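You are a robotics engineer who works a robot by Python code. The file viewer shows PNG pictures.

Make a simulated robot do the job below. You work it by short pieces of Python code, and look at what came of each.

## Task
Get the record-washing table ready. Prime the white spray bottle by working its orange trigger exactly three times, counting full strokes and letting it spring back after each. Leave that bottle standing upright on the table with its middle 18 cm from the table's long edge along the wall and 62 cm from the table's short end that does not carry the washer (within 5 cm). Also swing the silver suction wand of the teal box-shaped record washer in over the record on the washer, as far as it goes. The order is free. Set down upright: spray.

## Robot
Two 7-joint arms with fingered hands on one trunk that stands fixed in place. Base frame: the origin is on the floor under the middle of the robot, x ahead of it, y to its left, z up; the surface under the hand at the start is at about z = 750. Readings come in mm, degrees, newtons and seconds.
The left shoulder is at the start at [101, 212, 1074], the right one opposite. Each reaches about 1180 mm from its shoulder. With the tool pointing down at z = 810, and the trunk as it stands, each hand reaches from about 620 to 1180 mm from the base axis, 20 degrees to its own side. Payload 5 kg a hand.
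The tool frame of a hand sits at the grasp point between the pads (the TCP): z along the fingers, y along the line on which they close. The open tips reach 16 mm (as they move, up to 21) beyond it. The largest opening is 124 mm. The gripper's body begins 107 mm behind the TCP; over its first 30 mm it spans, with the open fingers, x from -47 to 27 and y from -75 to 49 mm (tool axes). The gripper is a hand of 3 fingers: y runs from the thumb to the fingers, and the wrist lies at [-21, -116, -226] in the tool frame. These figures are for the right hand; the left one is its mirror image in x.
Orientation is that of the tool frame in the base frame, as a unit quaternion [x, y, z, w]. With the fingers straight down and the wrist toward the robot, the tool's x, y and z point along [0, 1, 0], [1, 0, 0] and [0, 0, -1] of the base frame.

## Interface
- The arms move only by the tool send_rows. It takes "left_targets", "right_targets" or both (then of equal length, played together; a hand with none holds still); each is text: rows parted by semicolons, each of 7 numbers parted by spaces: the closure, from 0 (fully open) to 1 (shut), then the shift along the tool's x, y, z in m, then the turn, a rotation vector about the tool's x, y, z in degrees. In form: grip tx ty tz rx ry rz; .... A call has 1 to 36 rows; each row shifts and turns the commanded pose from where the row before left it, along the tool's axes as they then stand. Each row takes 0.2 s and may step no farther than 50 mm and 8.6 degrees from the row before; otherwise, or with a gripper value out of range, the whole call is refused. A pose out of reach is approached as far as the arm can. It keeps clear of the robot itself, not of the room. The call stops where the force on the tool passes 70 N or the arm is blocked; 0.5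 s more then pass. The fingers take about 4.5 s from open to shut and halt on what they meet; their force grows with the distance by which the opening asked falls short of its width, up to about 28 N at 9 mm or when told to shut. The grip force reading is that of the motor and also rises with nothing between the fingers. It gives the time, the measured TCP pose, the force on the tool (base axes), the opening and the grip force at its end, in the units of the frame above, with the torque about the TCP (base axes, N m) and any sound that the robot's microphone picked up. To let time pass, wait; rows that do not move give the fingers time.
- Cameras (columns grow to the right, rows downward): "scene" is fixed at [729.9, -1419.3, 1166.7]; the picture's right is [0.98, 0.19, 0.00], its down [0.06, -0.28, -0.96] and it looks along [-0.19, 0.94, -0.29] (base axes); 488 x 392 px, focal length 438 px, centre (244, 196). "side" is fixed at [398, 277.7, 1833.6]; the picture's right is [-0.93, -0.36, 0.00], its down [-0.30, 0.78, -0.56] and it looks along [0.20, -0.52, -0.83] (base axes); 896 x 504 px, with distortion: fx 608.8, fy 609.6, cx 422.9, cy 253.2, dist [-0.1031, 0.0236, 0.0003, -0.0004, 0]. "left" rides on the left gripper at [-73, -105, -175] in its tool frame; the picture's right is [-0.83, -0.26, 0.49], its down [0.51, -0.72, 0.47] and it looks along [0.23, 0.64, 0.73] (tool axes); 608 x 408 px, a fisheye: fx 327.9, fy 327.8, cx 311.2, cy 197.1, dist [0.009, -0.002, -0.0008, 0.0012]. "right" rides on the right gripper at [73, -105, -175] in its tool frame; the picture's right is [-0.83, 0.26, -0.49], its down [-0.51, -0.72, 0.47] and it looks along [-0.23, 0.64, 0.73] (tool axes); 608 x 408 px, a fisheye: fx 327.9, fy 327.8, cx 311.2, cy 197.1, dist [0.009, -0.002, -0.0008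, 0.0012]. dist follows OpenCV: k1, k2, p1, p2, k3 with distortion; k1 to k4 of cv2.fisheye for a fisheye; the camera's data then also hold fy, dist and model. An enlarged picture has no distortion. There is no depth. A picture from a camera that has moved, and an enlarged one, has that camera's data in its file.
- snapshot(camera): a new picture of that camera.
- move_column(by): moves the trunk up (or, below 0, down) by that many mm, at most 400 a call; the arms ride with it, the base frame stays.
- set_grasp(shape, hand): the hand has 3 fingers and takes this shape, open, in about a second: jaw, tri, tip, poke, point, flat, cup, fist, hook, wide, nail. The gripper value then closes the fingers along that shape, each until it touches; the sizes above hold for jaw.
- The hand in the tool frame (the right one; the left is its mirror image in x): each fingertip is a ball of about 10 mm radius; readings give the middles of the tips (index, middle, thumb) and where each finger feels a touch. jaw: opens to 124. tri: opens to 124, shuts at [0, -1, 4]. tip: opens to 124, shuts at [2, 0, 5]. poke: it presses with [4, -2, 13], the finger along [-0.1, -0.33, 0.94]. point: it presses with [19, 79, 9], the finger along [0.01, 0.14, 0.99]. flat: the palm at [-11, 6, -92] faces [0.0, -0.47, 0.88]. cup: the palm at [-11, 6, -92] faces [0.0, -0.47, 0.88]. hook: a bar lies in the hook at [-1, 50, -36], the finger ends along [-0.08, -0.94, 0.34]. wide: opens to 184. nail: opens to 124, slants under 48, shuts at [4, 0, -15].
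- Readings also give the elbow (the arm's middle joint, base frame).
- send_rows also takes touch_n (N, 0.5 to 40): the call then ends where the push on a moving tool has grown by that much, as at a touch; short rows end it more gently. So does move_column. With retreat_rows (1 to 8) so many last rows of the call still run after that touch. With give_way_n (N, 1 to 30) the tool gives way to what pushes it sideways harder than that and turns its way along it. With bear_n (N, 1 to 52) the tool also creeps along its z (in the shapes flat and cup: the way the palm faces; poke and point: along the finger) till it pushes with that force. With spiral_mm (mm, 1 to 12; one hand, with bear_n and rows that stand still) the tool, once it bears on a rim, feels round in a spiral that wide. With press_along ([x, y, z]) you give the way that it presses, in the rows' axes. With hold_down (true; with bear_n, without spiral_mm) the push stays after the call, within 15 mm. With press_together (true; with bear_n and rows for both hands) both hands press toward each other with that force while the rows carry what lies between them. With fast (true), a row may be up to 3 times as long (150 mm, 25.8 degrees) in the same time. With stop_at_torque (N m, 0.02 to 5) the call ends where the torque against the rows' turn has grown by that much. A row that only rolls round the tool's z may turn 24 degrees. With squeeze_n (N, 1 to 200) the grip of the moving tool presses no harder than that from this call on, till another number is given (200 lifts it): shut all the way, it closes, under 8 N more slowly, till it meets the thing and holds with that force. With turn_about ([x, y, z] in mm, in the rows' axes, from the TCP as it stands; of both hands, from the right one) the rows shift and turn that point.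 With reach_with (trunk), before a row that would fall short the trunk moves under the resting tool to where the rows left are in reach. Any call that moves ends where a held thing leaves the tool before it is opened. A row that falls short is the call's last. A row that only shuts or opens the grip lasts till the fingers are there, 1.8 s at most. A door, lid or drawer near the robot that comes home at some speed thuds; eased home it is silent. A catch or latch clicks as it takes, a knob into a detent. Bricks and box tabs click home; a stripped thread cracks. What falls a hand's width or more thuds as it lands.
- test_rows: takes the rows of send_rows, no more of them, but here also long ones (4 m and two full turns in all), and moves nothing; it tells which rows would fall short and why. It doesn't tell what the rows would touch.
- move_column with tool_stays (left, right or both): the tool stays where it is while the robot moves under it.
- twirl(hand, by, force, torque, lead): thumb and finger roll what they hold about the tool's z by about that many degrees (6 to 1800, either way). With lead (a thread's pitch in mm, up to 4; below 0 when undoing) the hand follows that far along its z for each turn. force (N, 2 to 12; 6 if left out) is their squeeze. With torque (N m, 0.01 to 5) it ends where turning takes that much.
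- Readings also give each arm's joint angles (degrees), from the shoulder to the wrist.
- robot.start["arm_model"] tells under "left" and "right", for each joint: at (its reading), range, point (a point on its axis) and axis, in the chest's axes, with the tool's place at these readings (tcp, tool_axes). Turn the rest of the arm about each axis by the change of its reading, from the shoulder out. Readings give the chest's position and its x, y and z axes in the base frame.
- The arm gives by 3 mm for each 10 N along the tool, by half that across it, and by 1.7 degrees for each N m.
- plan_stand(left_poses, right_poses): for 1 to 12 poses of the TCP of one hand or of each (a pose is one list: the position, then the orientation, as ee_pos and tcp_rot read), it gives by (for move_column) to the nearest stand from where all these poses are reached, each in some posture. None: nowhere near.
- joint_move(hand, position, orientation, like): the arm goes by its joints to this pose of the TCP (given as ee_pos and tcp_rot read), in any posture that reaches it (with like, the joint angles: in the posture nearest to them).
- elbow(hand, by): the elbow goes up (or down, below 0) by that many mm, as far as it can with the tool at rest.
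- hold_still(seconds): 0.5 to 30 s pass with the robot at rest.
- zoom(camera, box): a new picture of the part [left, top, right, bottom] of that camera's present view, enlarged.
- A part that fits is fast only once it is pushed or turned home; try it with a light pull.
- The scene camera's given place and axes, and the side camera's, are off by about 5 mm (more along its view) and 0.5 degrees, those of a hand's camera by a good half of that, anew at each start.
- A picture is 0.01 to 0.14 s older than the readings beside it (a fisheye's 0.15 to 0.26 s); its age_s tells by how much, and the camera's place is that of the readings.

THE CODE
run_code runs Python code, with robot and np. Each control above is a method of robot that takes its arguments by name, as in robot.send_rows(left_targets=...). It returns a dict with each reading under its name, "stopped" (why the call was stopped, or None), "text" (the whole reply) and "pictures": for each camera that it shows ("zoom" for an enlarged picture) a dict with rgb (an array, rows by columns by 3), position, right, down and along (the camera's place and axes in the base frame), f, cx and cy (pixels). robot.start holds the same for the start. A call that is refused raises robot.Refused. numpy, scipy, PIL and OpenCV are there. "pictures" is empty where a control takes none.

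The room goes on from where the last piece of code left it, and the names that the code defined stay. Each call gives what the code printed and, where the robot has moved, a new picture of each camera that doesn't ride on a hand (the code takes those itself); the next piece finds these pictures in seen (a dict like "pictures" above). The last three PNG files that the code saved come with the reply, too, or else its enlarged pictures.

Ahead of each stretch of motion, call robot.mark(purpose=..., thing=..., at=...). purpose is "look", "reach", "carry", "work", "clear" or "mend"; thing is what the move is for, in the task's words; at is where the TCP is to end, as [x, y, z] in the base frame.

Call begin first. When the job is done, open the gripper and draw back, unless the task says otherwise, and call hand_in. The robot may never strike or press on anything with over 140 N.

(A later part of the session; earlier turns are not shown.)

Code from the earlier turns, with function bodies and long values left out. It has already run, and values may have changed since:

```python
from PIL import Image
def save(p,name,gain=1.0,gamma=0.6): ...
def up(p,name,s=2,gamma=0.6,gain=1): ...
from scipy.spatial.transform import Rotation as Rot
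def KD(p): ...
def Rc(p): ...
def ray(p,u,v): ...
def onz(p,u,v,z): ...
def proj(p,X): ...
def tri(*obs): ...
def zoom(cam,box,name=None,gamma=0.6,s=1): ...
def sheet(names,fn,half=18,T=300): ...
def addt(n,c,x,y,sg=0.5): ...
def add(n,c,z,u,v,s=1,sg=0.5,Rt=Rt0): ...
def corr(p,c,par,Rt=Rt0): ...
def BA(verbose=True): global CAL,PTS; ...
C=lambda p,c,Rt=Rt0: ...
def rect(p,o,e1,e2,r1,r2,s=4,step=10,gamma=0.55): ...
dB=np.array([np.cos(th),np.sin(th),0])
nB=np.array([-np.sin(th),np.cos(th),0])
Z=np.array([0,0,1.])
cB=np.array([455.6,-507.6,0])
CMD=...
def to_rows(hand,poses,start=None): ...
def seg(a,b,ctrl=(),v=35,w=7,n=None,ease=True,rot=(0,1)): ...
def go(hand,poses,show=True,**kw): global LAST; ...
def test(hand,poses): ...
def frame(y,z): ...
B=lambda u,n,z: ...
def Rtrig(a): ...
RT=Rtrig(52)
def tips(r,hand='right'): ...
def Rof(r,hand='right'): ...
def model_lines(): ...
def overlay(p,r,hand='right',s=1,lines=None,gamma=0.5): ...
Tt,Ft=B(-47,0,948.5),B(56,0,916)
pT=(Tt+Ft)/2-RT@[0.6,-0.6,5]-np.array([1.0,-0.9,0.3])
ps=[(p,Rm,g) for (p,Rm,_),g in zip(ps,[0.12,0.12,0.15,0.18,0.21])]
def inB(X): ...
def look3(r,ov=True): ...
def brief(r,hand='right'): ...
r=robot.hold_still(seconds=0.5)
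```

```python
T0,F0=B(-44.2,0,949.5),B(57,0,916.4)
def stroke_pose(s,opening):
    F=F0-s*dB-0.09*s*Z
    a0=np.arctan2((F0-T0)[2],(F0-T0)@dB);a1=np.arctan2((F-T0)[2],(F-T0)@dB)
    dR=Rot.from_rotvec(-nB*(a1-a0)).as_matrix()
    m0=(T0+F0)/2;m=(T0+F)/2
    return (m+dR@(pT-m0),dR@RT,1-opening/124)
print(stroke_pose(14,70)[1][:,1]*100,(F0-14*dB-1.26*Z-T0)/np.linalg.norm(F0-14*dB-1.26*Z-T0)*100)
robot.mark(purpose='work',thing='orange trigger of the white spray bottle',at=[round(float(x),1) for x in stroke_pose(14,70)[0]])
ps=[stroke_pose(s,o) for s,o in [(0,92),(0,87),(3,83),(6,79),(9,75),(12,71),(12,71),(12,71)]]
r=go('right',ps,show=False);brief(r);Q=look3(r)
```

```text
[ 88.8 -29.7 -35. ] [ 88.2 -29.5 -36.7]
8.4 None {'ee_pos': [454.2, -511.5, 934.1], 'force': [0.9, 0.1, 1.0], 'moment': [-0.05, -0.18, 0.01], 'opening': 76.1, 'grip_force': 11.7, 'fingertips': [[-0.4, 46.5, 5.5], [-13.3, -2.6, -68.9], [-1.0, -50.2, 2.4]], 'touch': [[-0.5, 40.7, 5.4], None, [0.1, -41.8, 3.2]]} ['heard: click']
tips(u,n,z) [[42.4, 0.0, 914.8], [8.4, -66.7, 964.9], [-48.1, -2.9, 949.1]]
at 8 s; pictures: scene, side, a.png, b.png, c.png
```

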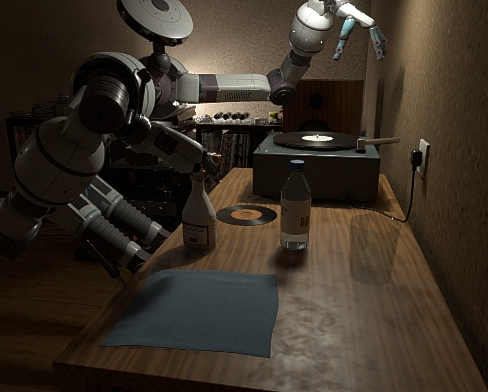

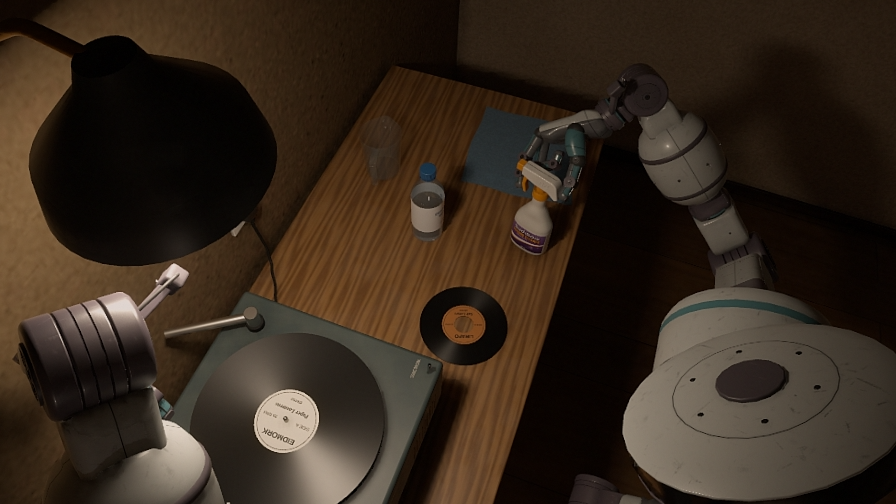

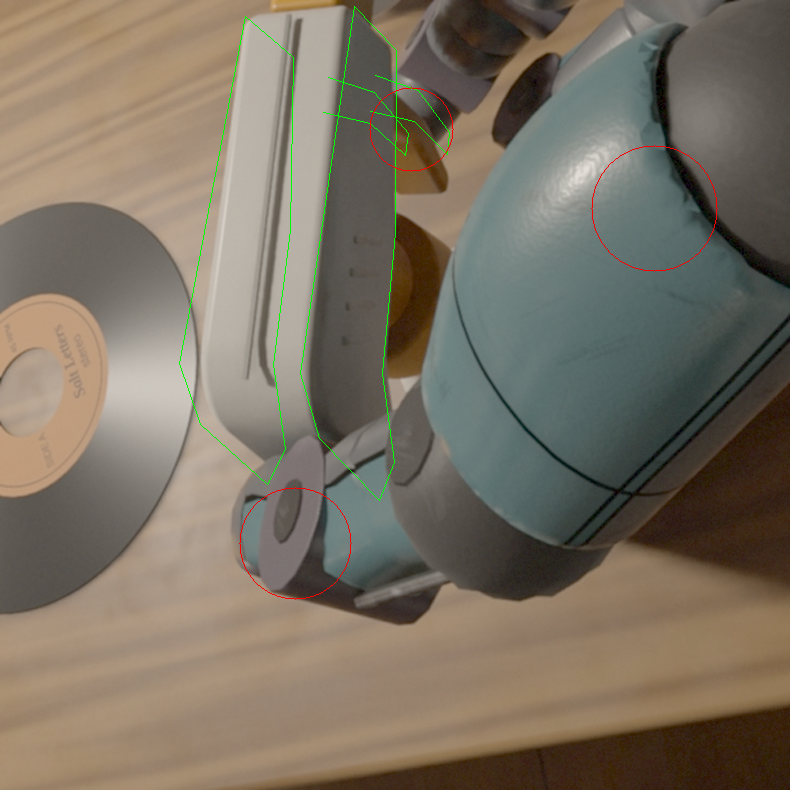

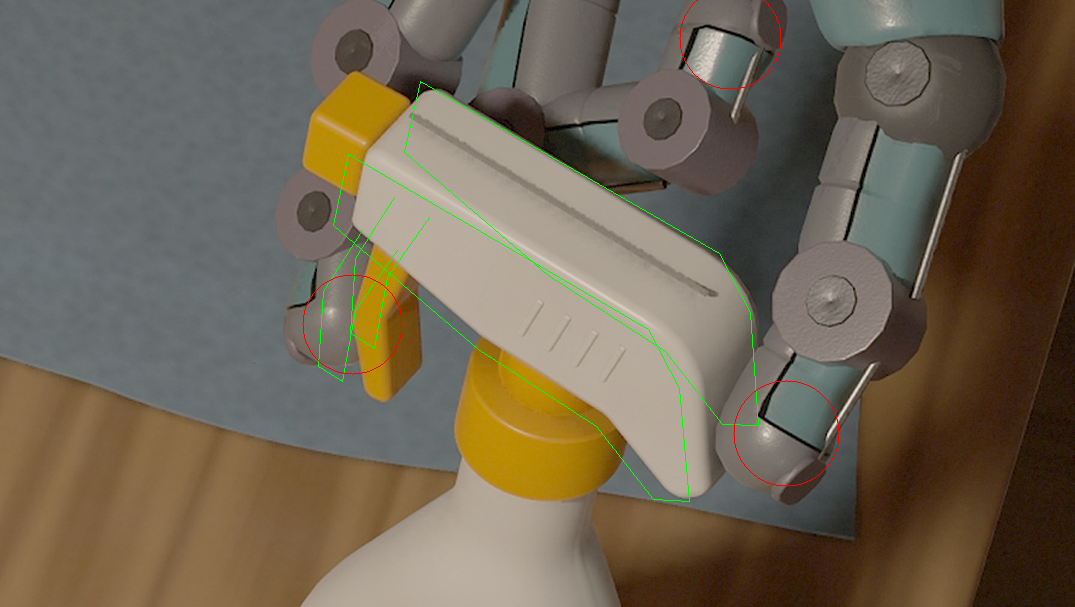

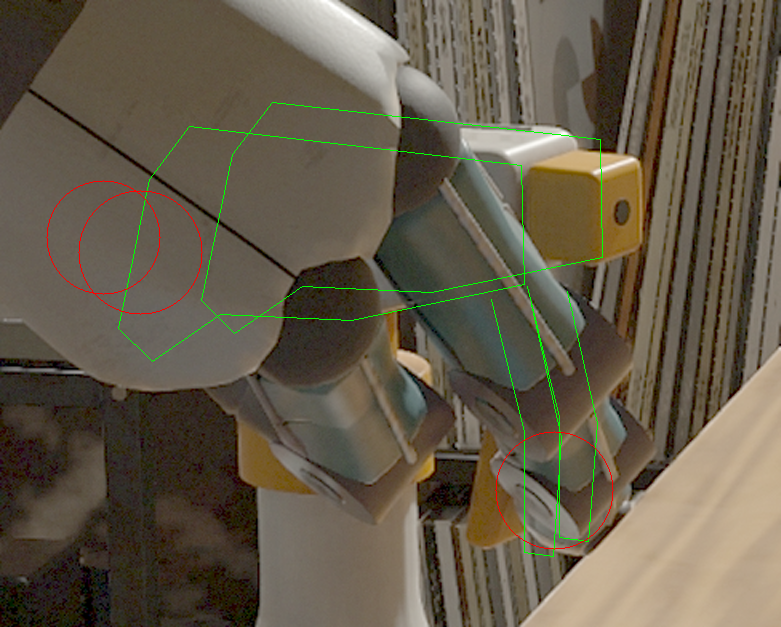

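```python
Qa=Q
ps=[stroke_pose(s,o) for s,o in [(12,66),(12,66),(12,66),(12,66)]]
r=go('right',ps,show=False);brief(r);Q=look3(r)
```

```text
9.6 None {'ee_pos': [453.8, -511.4, 933.8], 'force': [0.1, 0.7, 0.3], 'moment': [-0.03, 0.07, -0.02], 'opening': 69.5, 'grip_force': 11.6, 'fingertips': [[-0.7, 44.6, 4.9], [-12.9, -3.1, -70.3], [0.0, -46.9, 4.3]], 'touch': [[0.1, 37.3, 3.2], None, [0.5, -38.8, 2.8]]} []
tips(u,n,z) [[40.1, -0.7, 915.0], [8.1, -67.5, 965.9], [-45.4, -0.9, 947.6]]
at 10 s; pictures: scene, side, a.png, b.png, c.png
```

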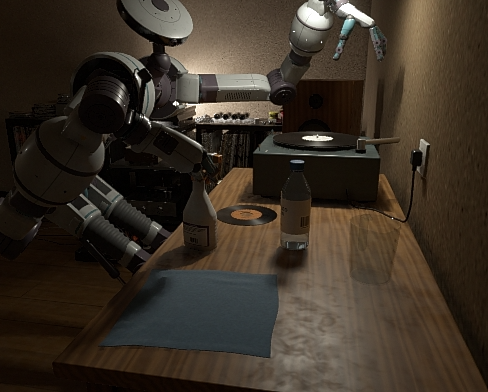

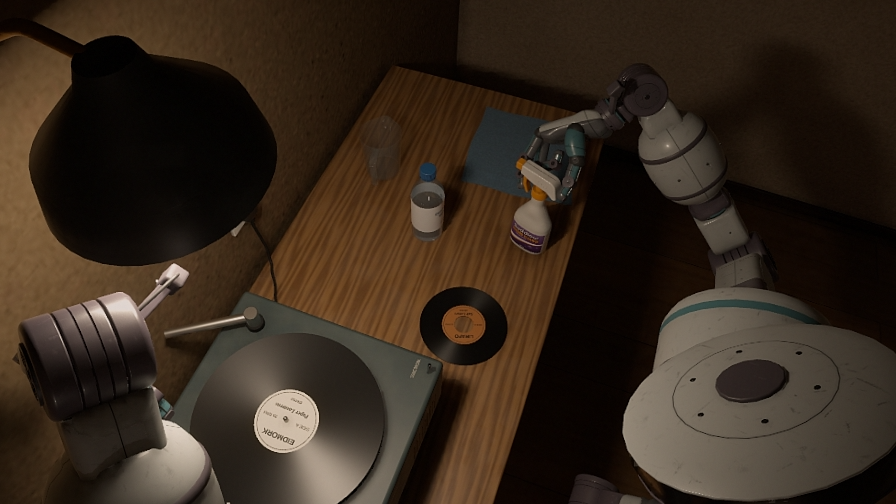

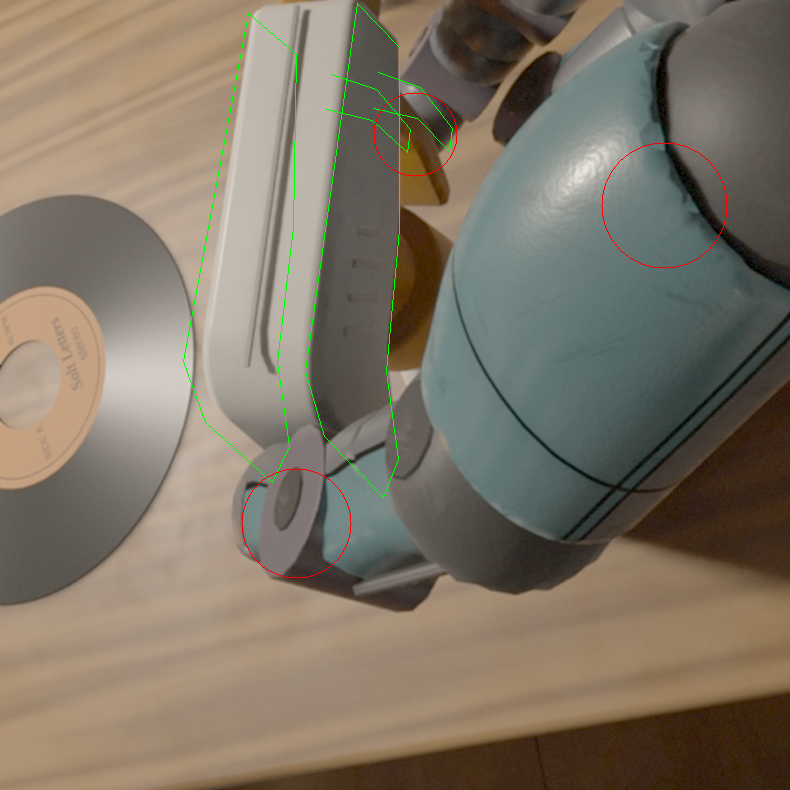

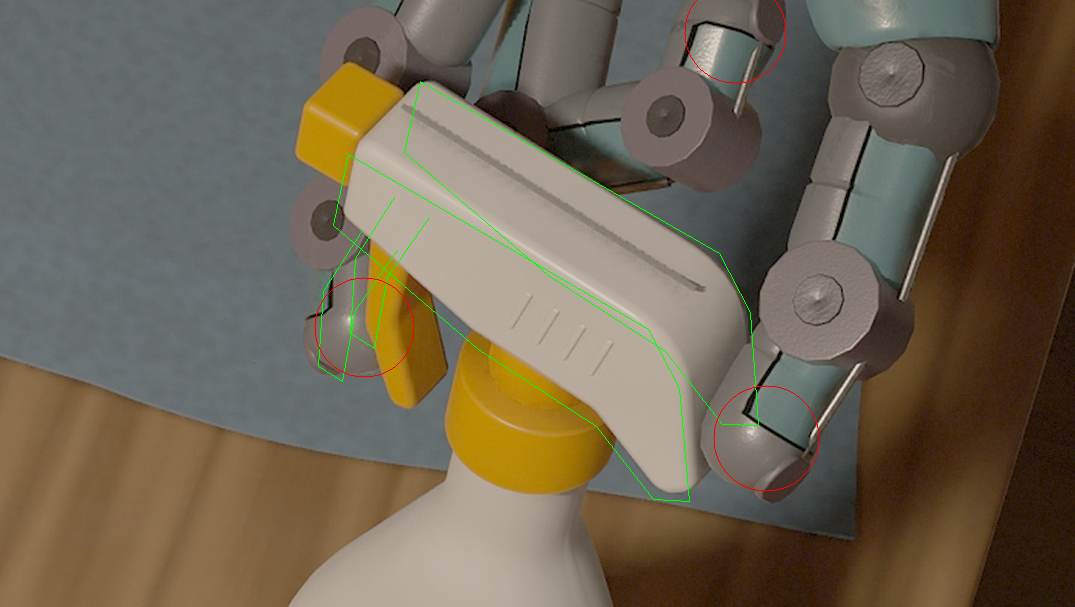

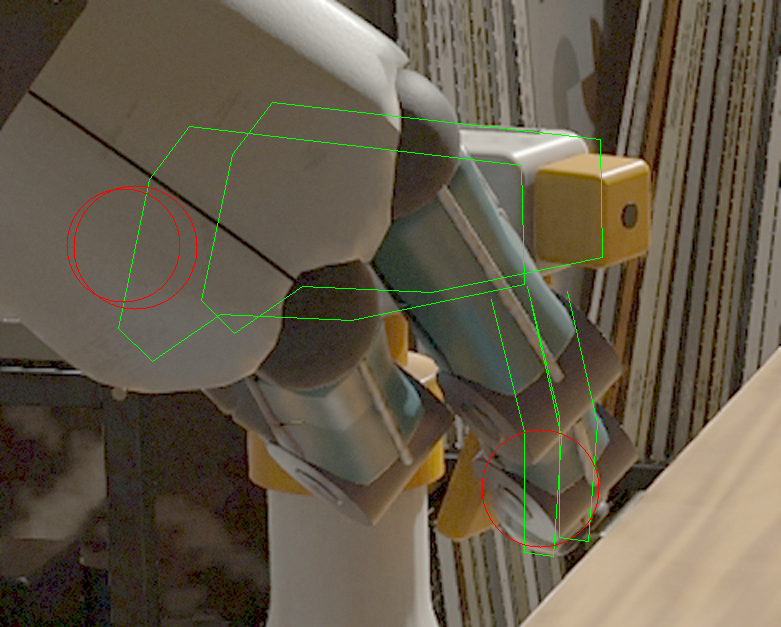

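```python
Qb=Q
ps=[stroke_pose(s,o) for s,o in [(14,61),(14,61),(14,61),(14,61)]]
r=go('right',ps,show=False);brief(r);Q=look3(r)
```

```text
10.6 None {'ee_pos': [453.7, -512.0, 933.1], 'force': [0.7, 0.8, -0.2], 'moment': [0.02, 0.05, -0.01], 'opening': 67.9, 'grip_force': 21.9, 'fingertips': [[0.2, 43.2, 4.6], [-12.9, -3.1, -70.3], [0.0, -46.9, 4.3]], 'touch': [[-0.2, 36.9, 3.3], None, [0.6, -38.2, 2.6]]} []
tips(u,n,z) [[39.1, -1.0, 915.4], [8.4, -68.1, 965.3], [-45.3, -1.4, 947.1]]
at 11 s; pictures: scene, side, a.png, b.png, c.png
```

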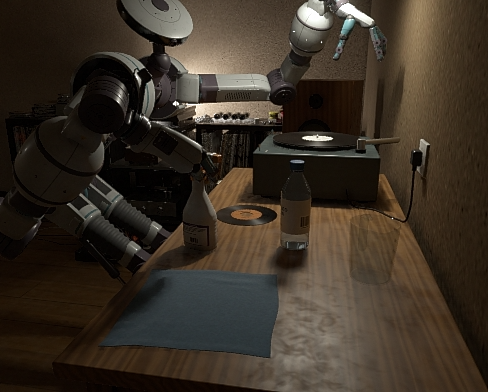

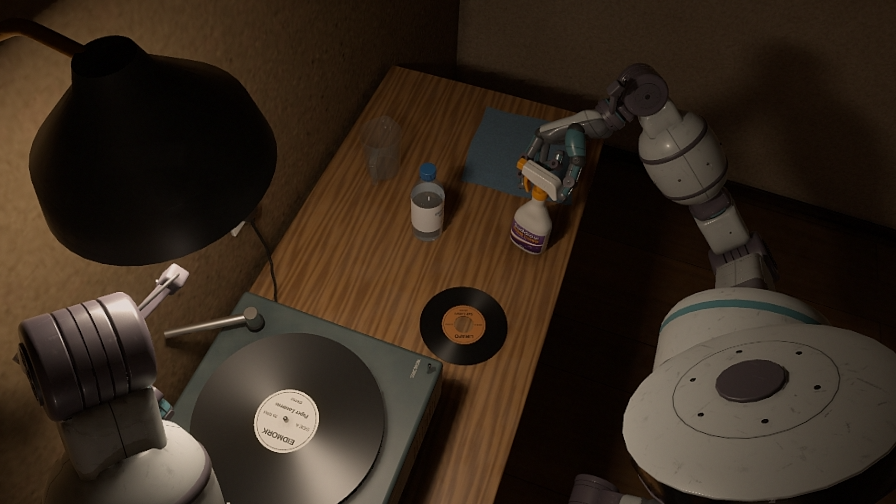

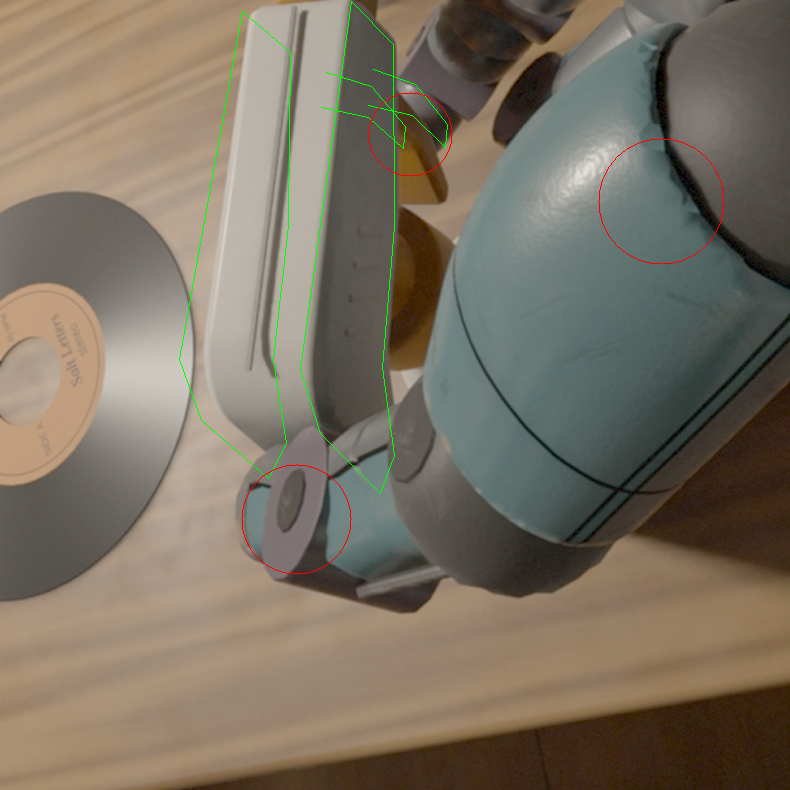

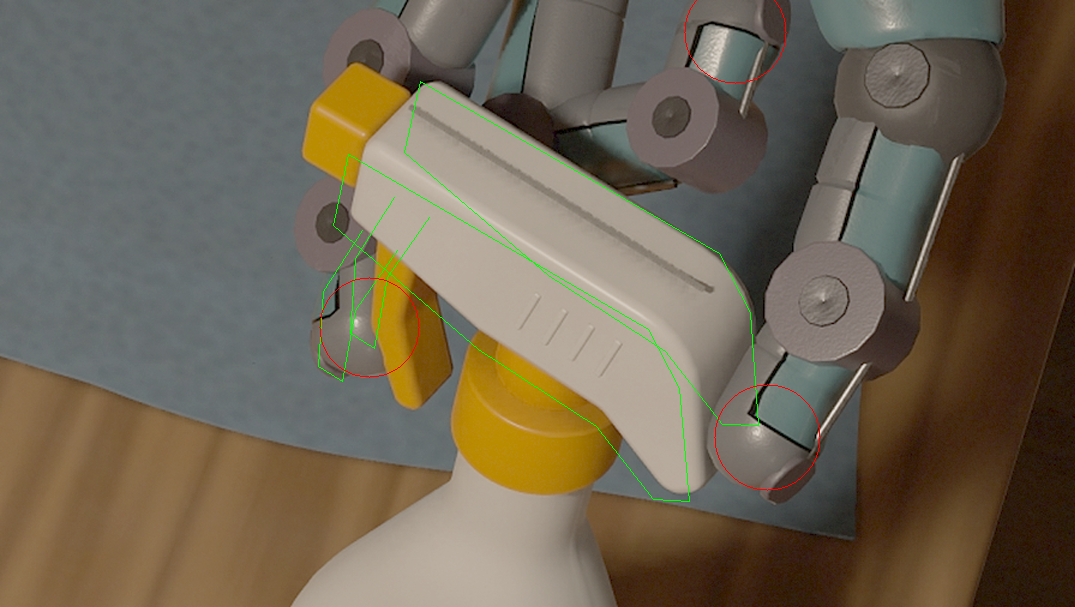

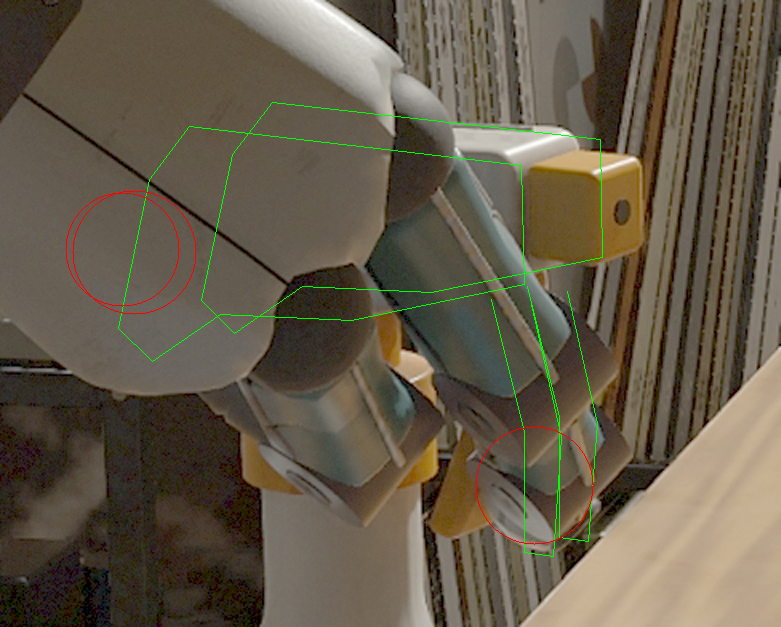

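```python
Qfull=Q
REL=[(12,68),(9,73),(5,78),(2,83),(0,88),(0,93),(0,93),(0,93)]
robot.mark(purpose='work',thing='orange trigger of the white spray bottle',at=[round(float(x),1) for x in pT])
r=go('right',[stroke_pose(s,o) for s,o in REL],show=False);brief(r);Q=look3(r)
```

```text
12.4 None {'ee_pos': [459.1, -513.8, 934.6], 'force': [-0.4, -0.3, -0.2], 'moment': [-0.01, 0.04, -0.01], 'opening': 96.9, 'grip_force': 0.1, 'fingertips': [[0.6, 55.7, 4.8], [-13.1, -3.6, -57.0], [0.6, -58.8, 4.0]]} []
tips(u,n,z) [[57.8, -0.5, 915.9], [9.2, -57.8, 959.3], [-51.5, -1.3, 950.0]]
at 12 s; pictures: scene, side, a.png, b.png, c.png
```

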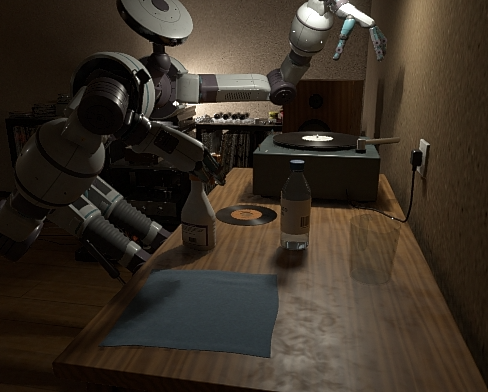

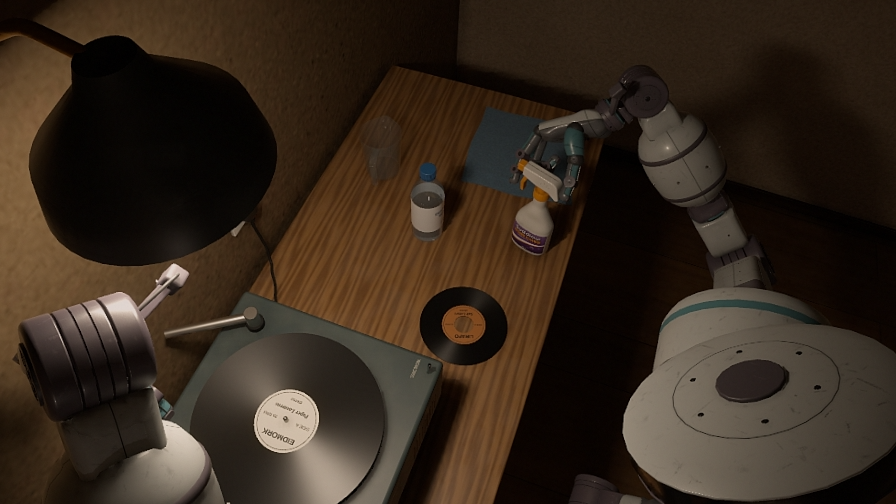

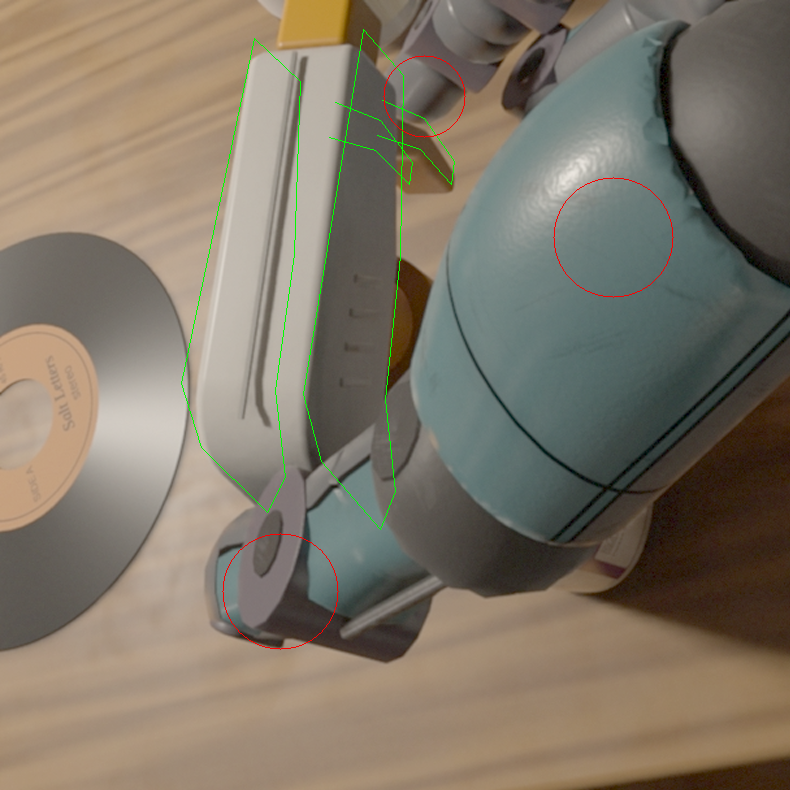

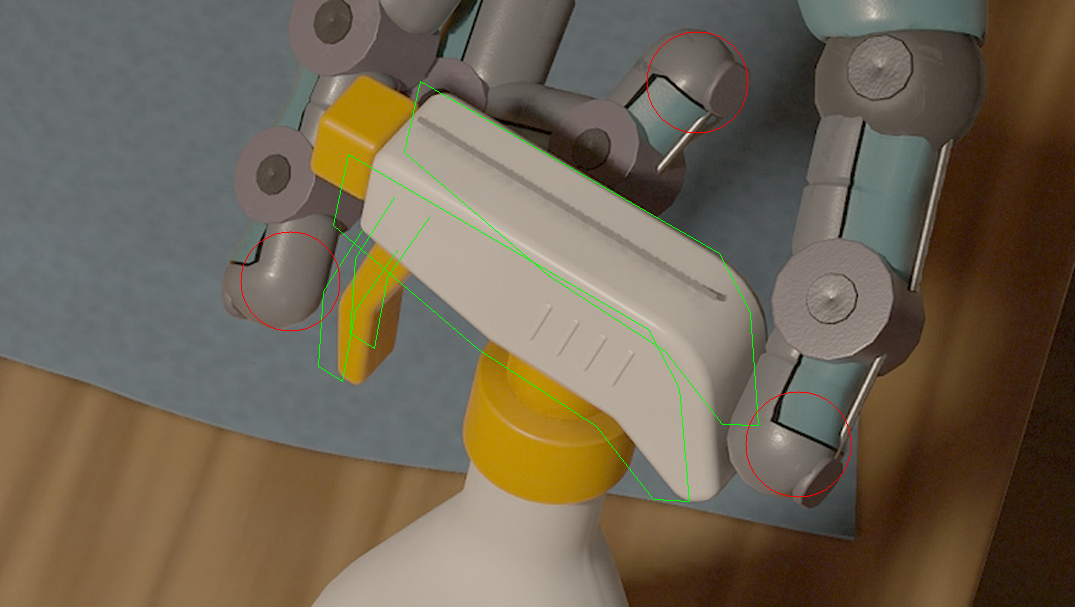

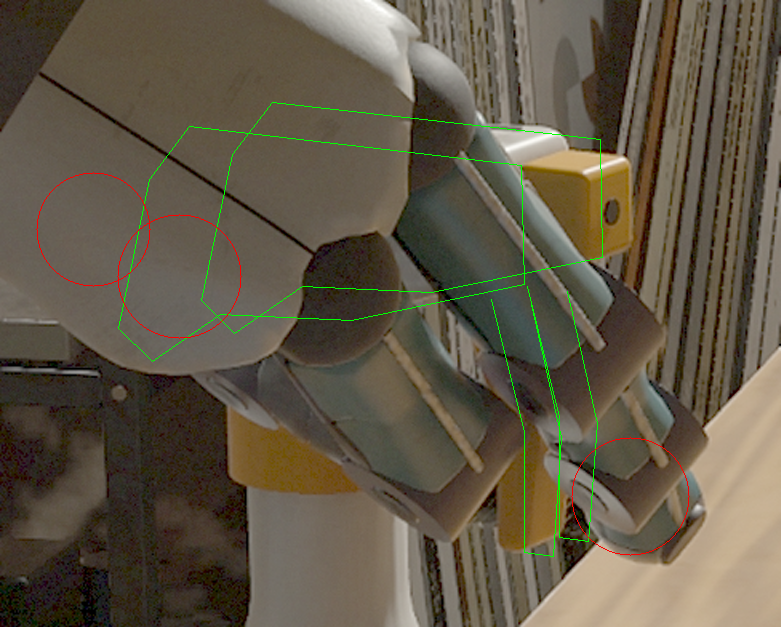

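```python
off=-1.0*dB+0.5*nB
def sp(s,o):
    p,Rm,g=stroke_pose(s,o);return (p+off,Rm,g)
SQ=[(0,87),(1,82),(4,77),(8,72),(11,67),(13,62),(13,62),(13,62),(13,62)]
robot.mark(purpose='work',thing='orange trigger of the white spray bottle',at=[round(float(x),1) for x in sp(13,62)[0]])
r=go('right',[sp(s,o) for s,o in SQ],show=False);brief(r);Q=look3(r)
```

```text
14.7 None {'ee_pos': [453.2, -510.3, 934.6], 'force': [0.6, -0.5, -0.6], 'moment': [0.01, 0.03, -0.01], 'opening': 68.2, 'grip_force': 21.9, 'fingertips': [[-0.7, 42.4, 5.5], [-12.6, -3.1, -71.4], [-0.7, -48.3, 4.1]], 'touch': [[-0.6, 36.0, 4.6], None, [1.1, -39.8, 2.8]]} ['heard: click']
tips(u,n,z) [[37.0, 0.5, 916.3], [7.3, -67.4, 967.5], [-47.8, -0.5, 948.4]]
at 15 s; pictures: scene, side, a.png, b.png, c.png
```

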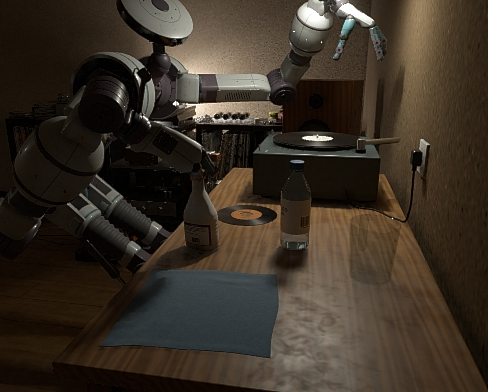

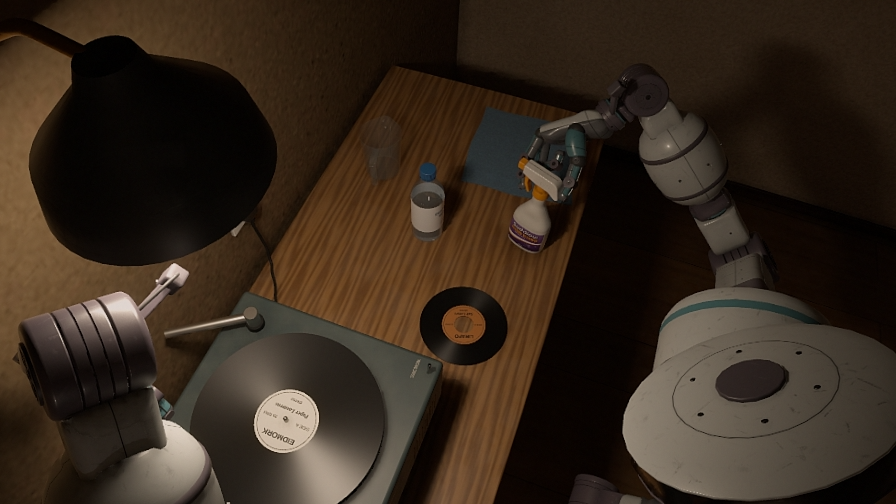

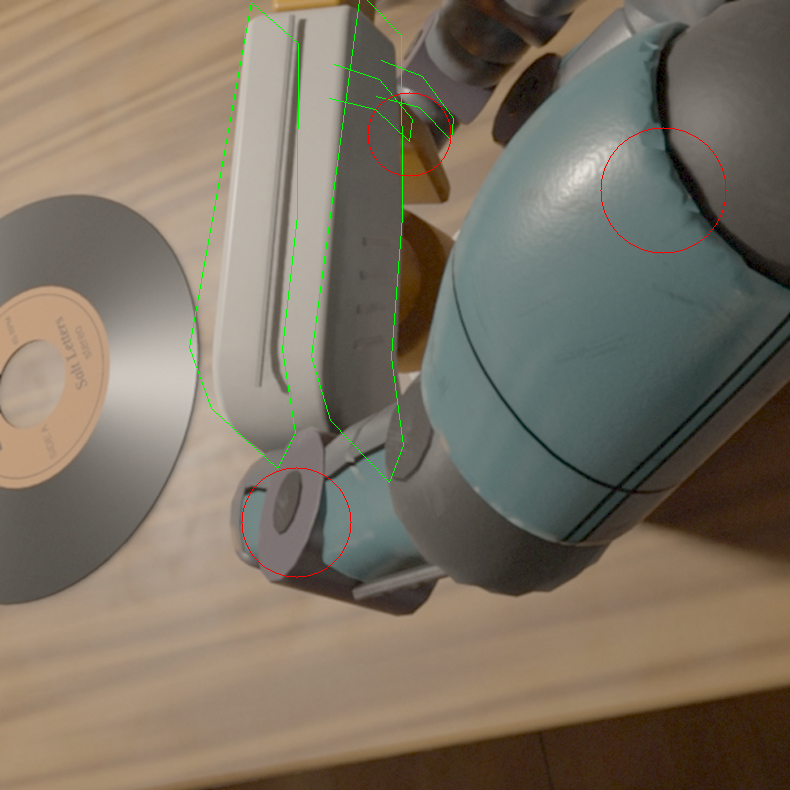

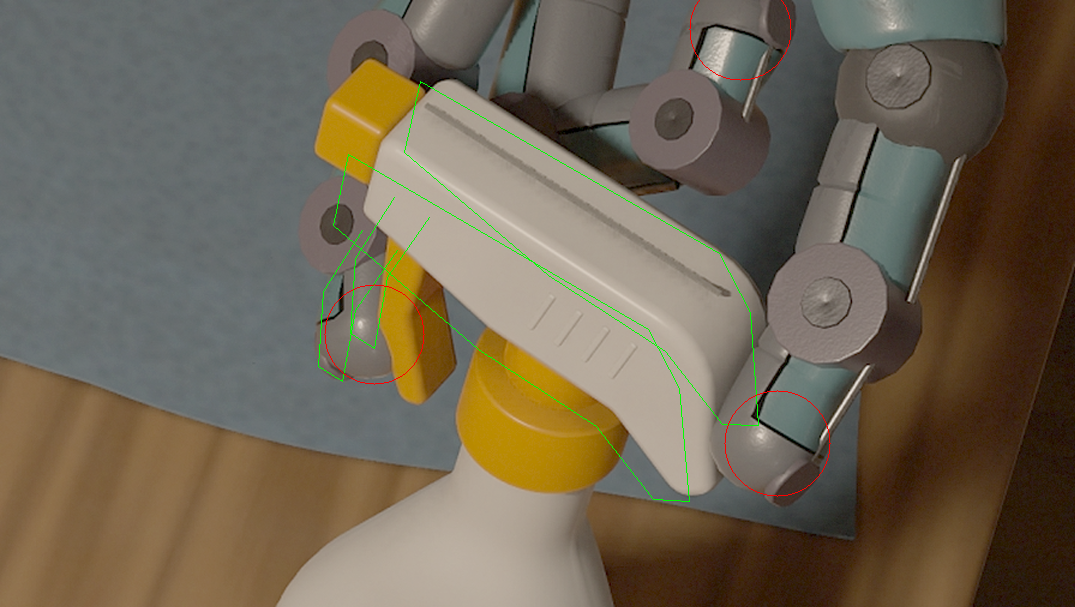

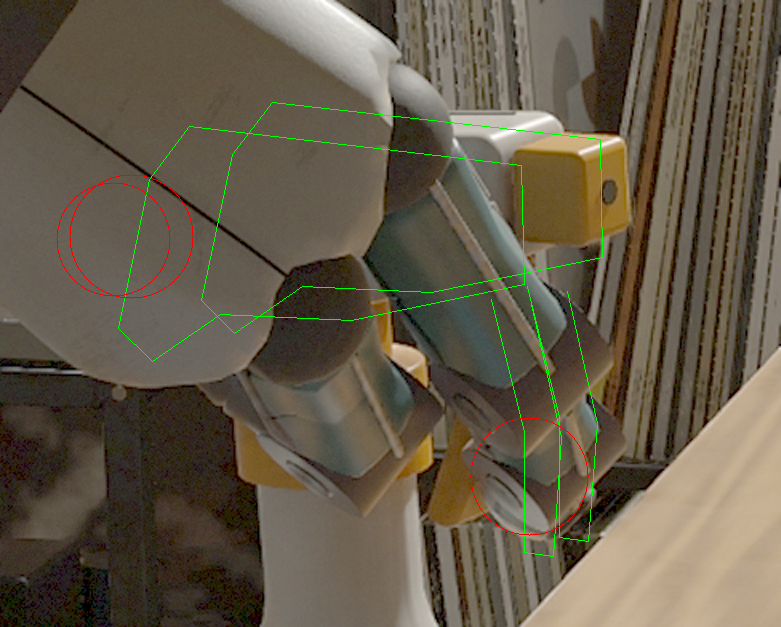

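```python
robot.mark(purpose='work',thing='orange trigger of the white spray bottle',at=[round(float(x),1) for x in sp(0,93)[0]])
r=go('right',[sp(s,o) for s,o in REL],show=False);brief(r);Q=look3(r)
```

```text
16.9 None {'ee_pos': [459.5, -512.4, 935.6], 'force': [-0.9, 0.3, 0.2], 'moment': [-0.02, -0.03, 0.02], 'opening': 92.4, 'grip_force': 0.1, 'fingertips': [[1.1, 54.4, 5.4], [-12.6, -3.8, -61.2], [-1.6, -58.7, 2.4]], 'touch': [None, None, [-0.2, -48.7, 2.7]]} []
tips(u,n,z) [[56.4, 1.6, 917.1], [9.8, -59.3, 963.2], [-51.6, -2.4, 950.4]]
at 17 s; pictures: scene, side, a.png, b.png, c.png
```

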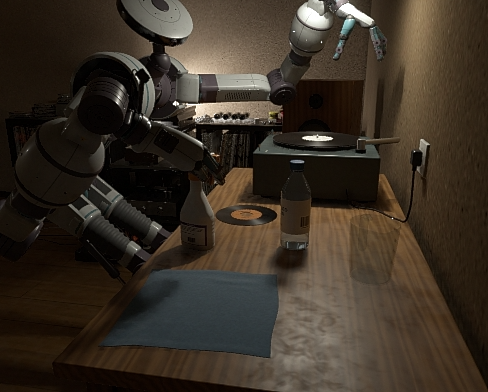

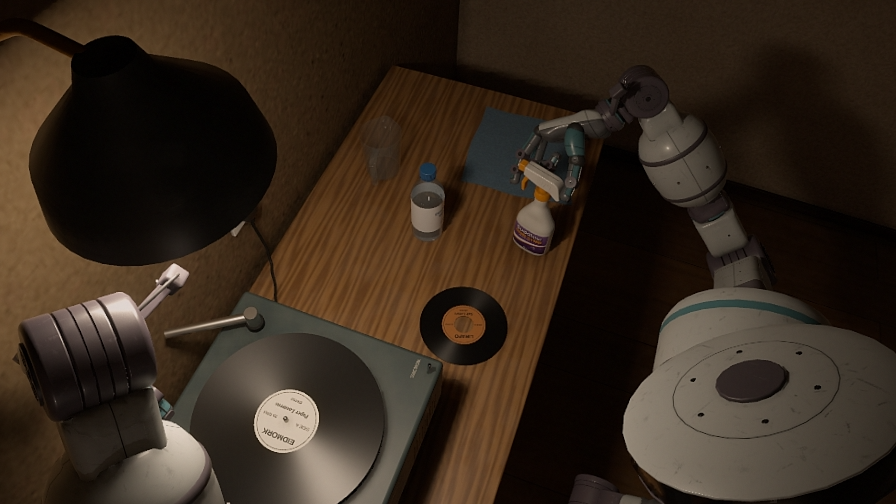

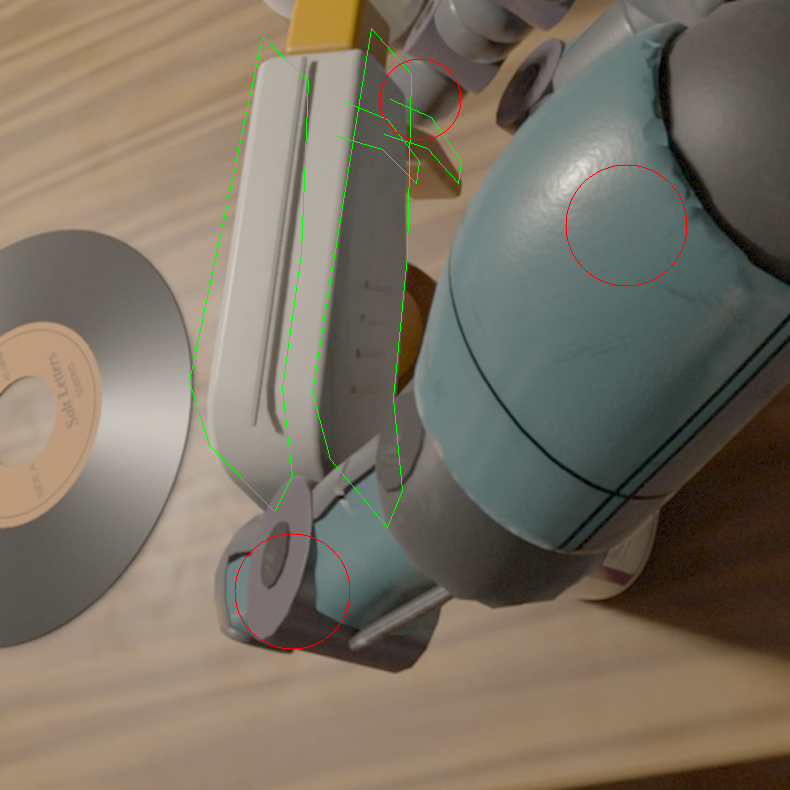

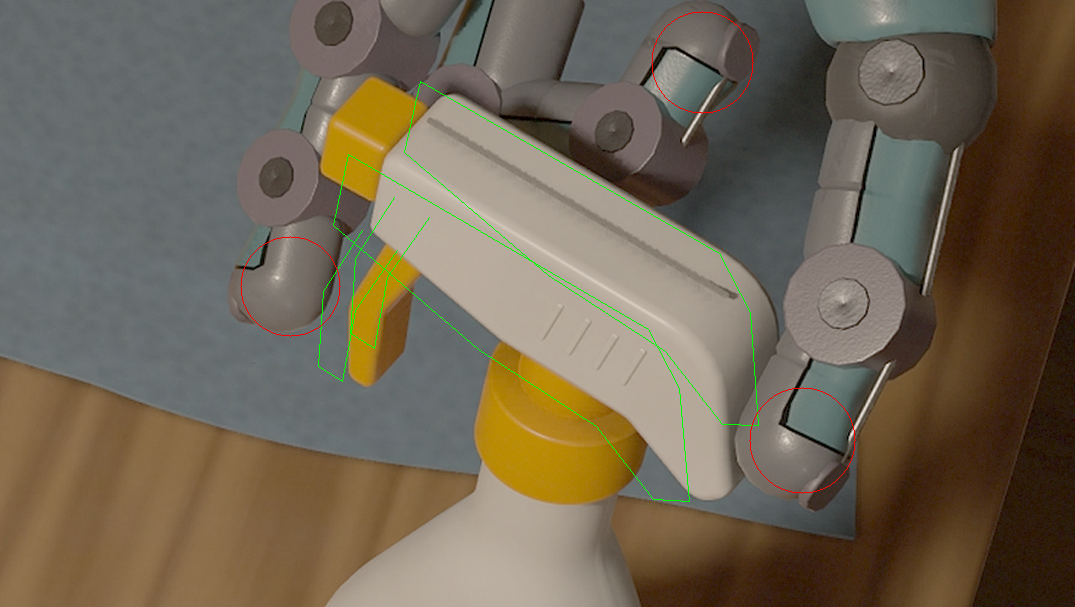

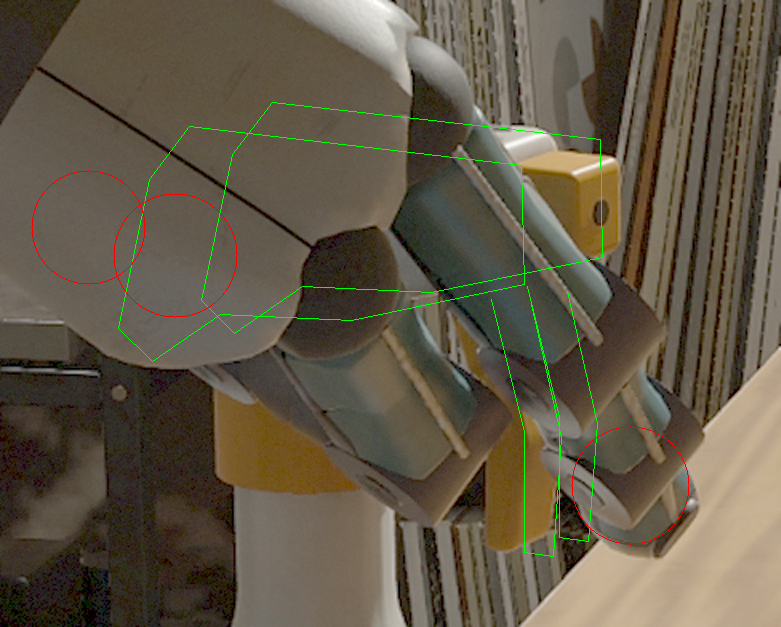

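```python
off=-5.0*dB-0.3*nB-0.7*Z
robot.mark(purpose='work',thing='orange trigger of the white spray bottle',at=[round(float(x),1) for x in sp(13,62)[0]])
r=go('right',[sp(s,o) for s,o in SQ],show=False);brief(r);Q=look3(r)
```

```text
18.9 None {'ee_pos': [450.2, -510.2, 934.4], 'force': [1.9, 0.5, 1.7], 'moment': [-0.07, -0.16, 0.0], 'opening': 71.2, 'grip_force': 27.6, 'fingertips': [[2.0, 43.7, 6.4], [-13.0, -3.3, -71.1], [0.4, -46.4, 4.2]], 'touch': [[1.8, 38.5, 5.1], None, [1.0, -36.8, 4.0]]} ['heard: click']
tips(u,n,z) [[36.1, 2.0, 917.4], [3.7, -68.2, 967.1], [-48.7, -0.5, 947.9]]
at 19 s; pictures: scene, side, a.png, b.png, c.png
```

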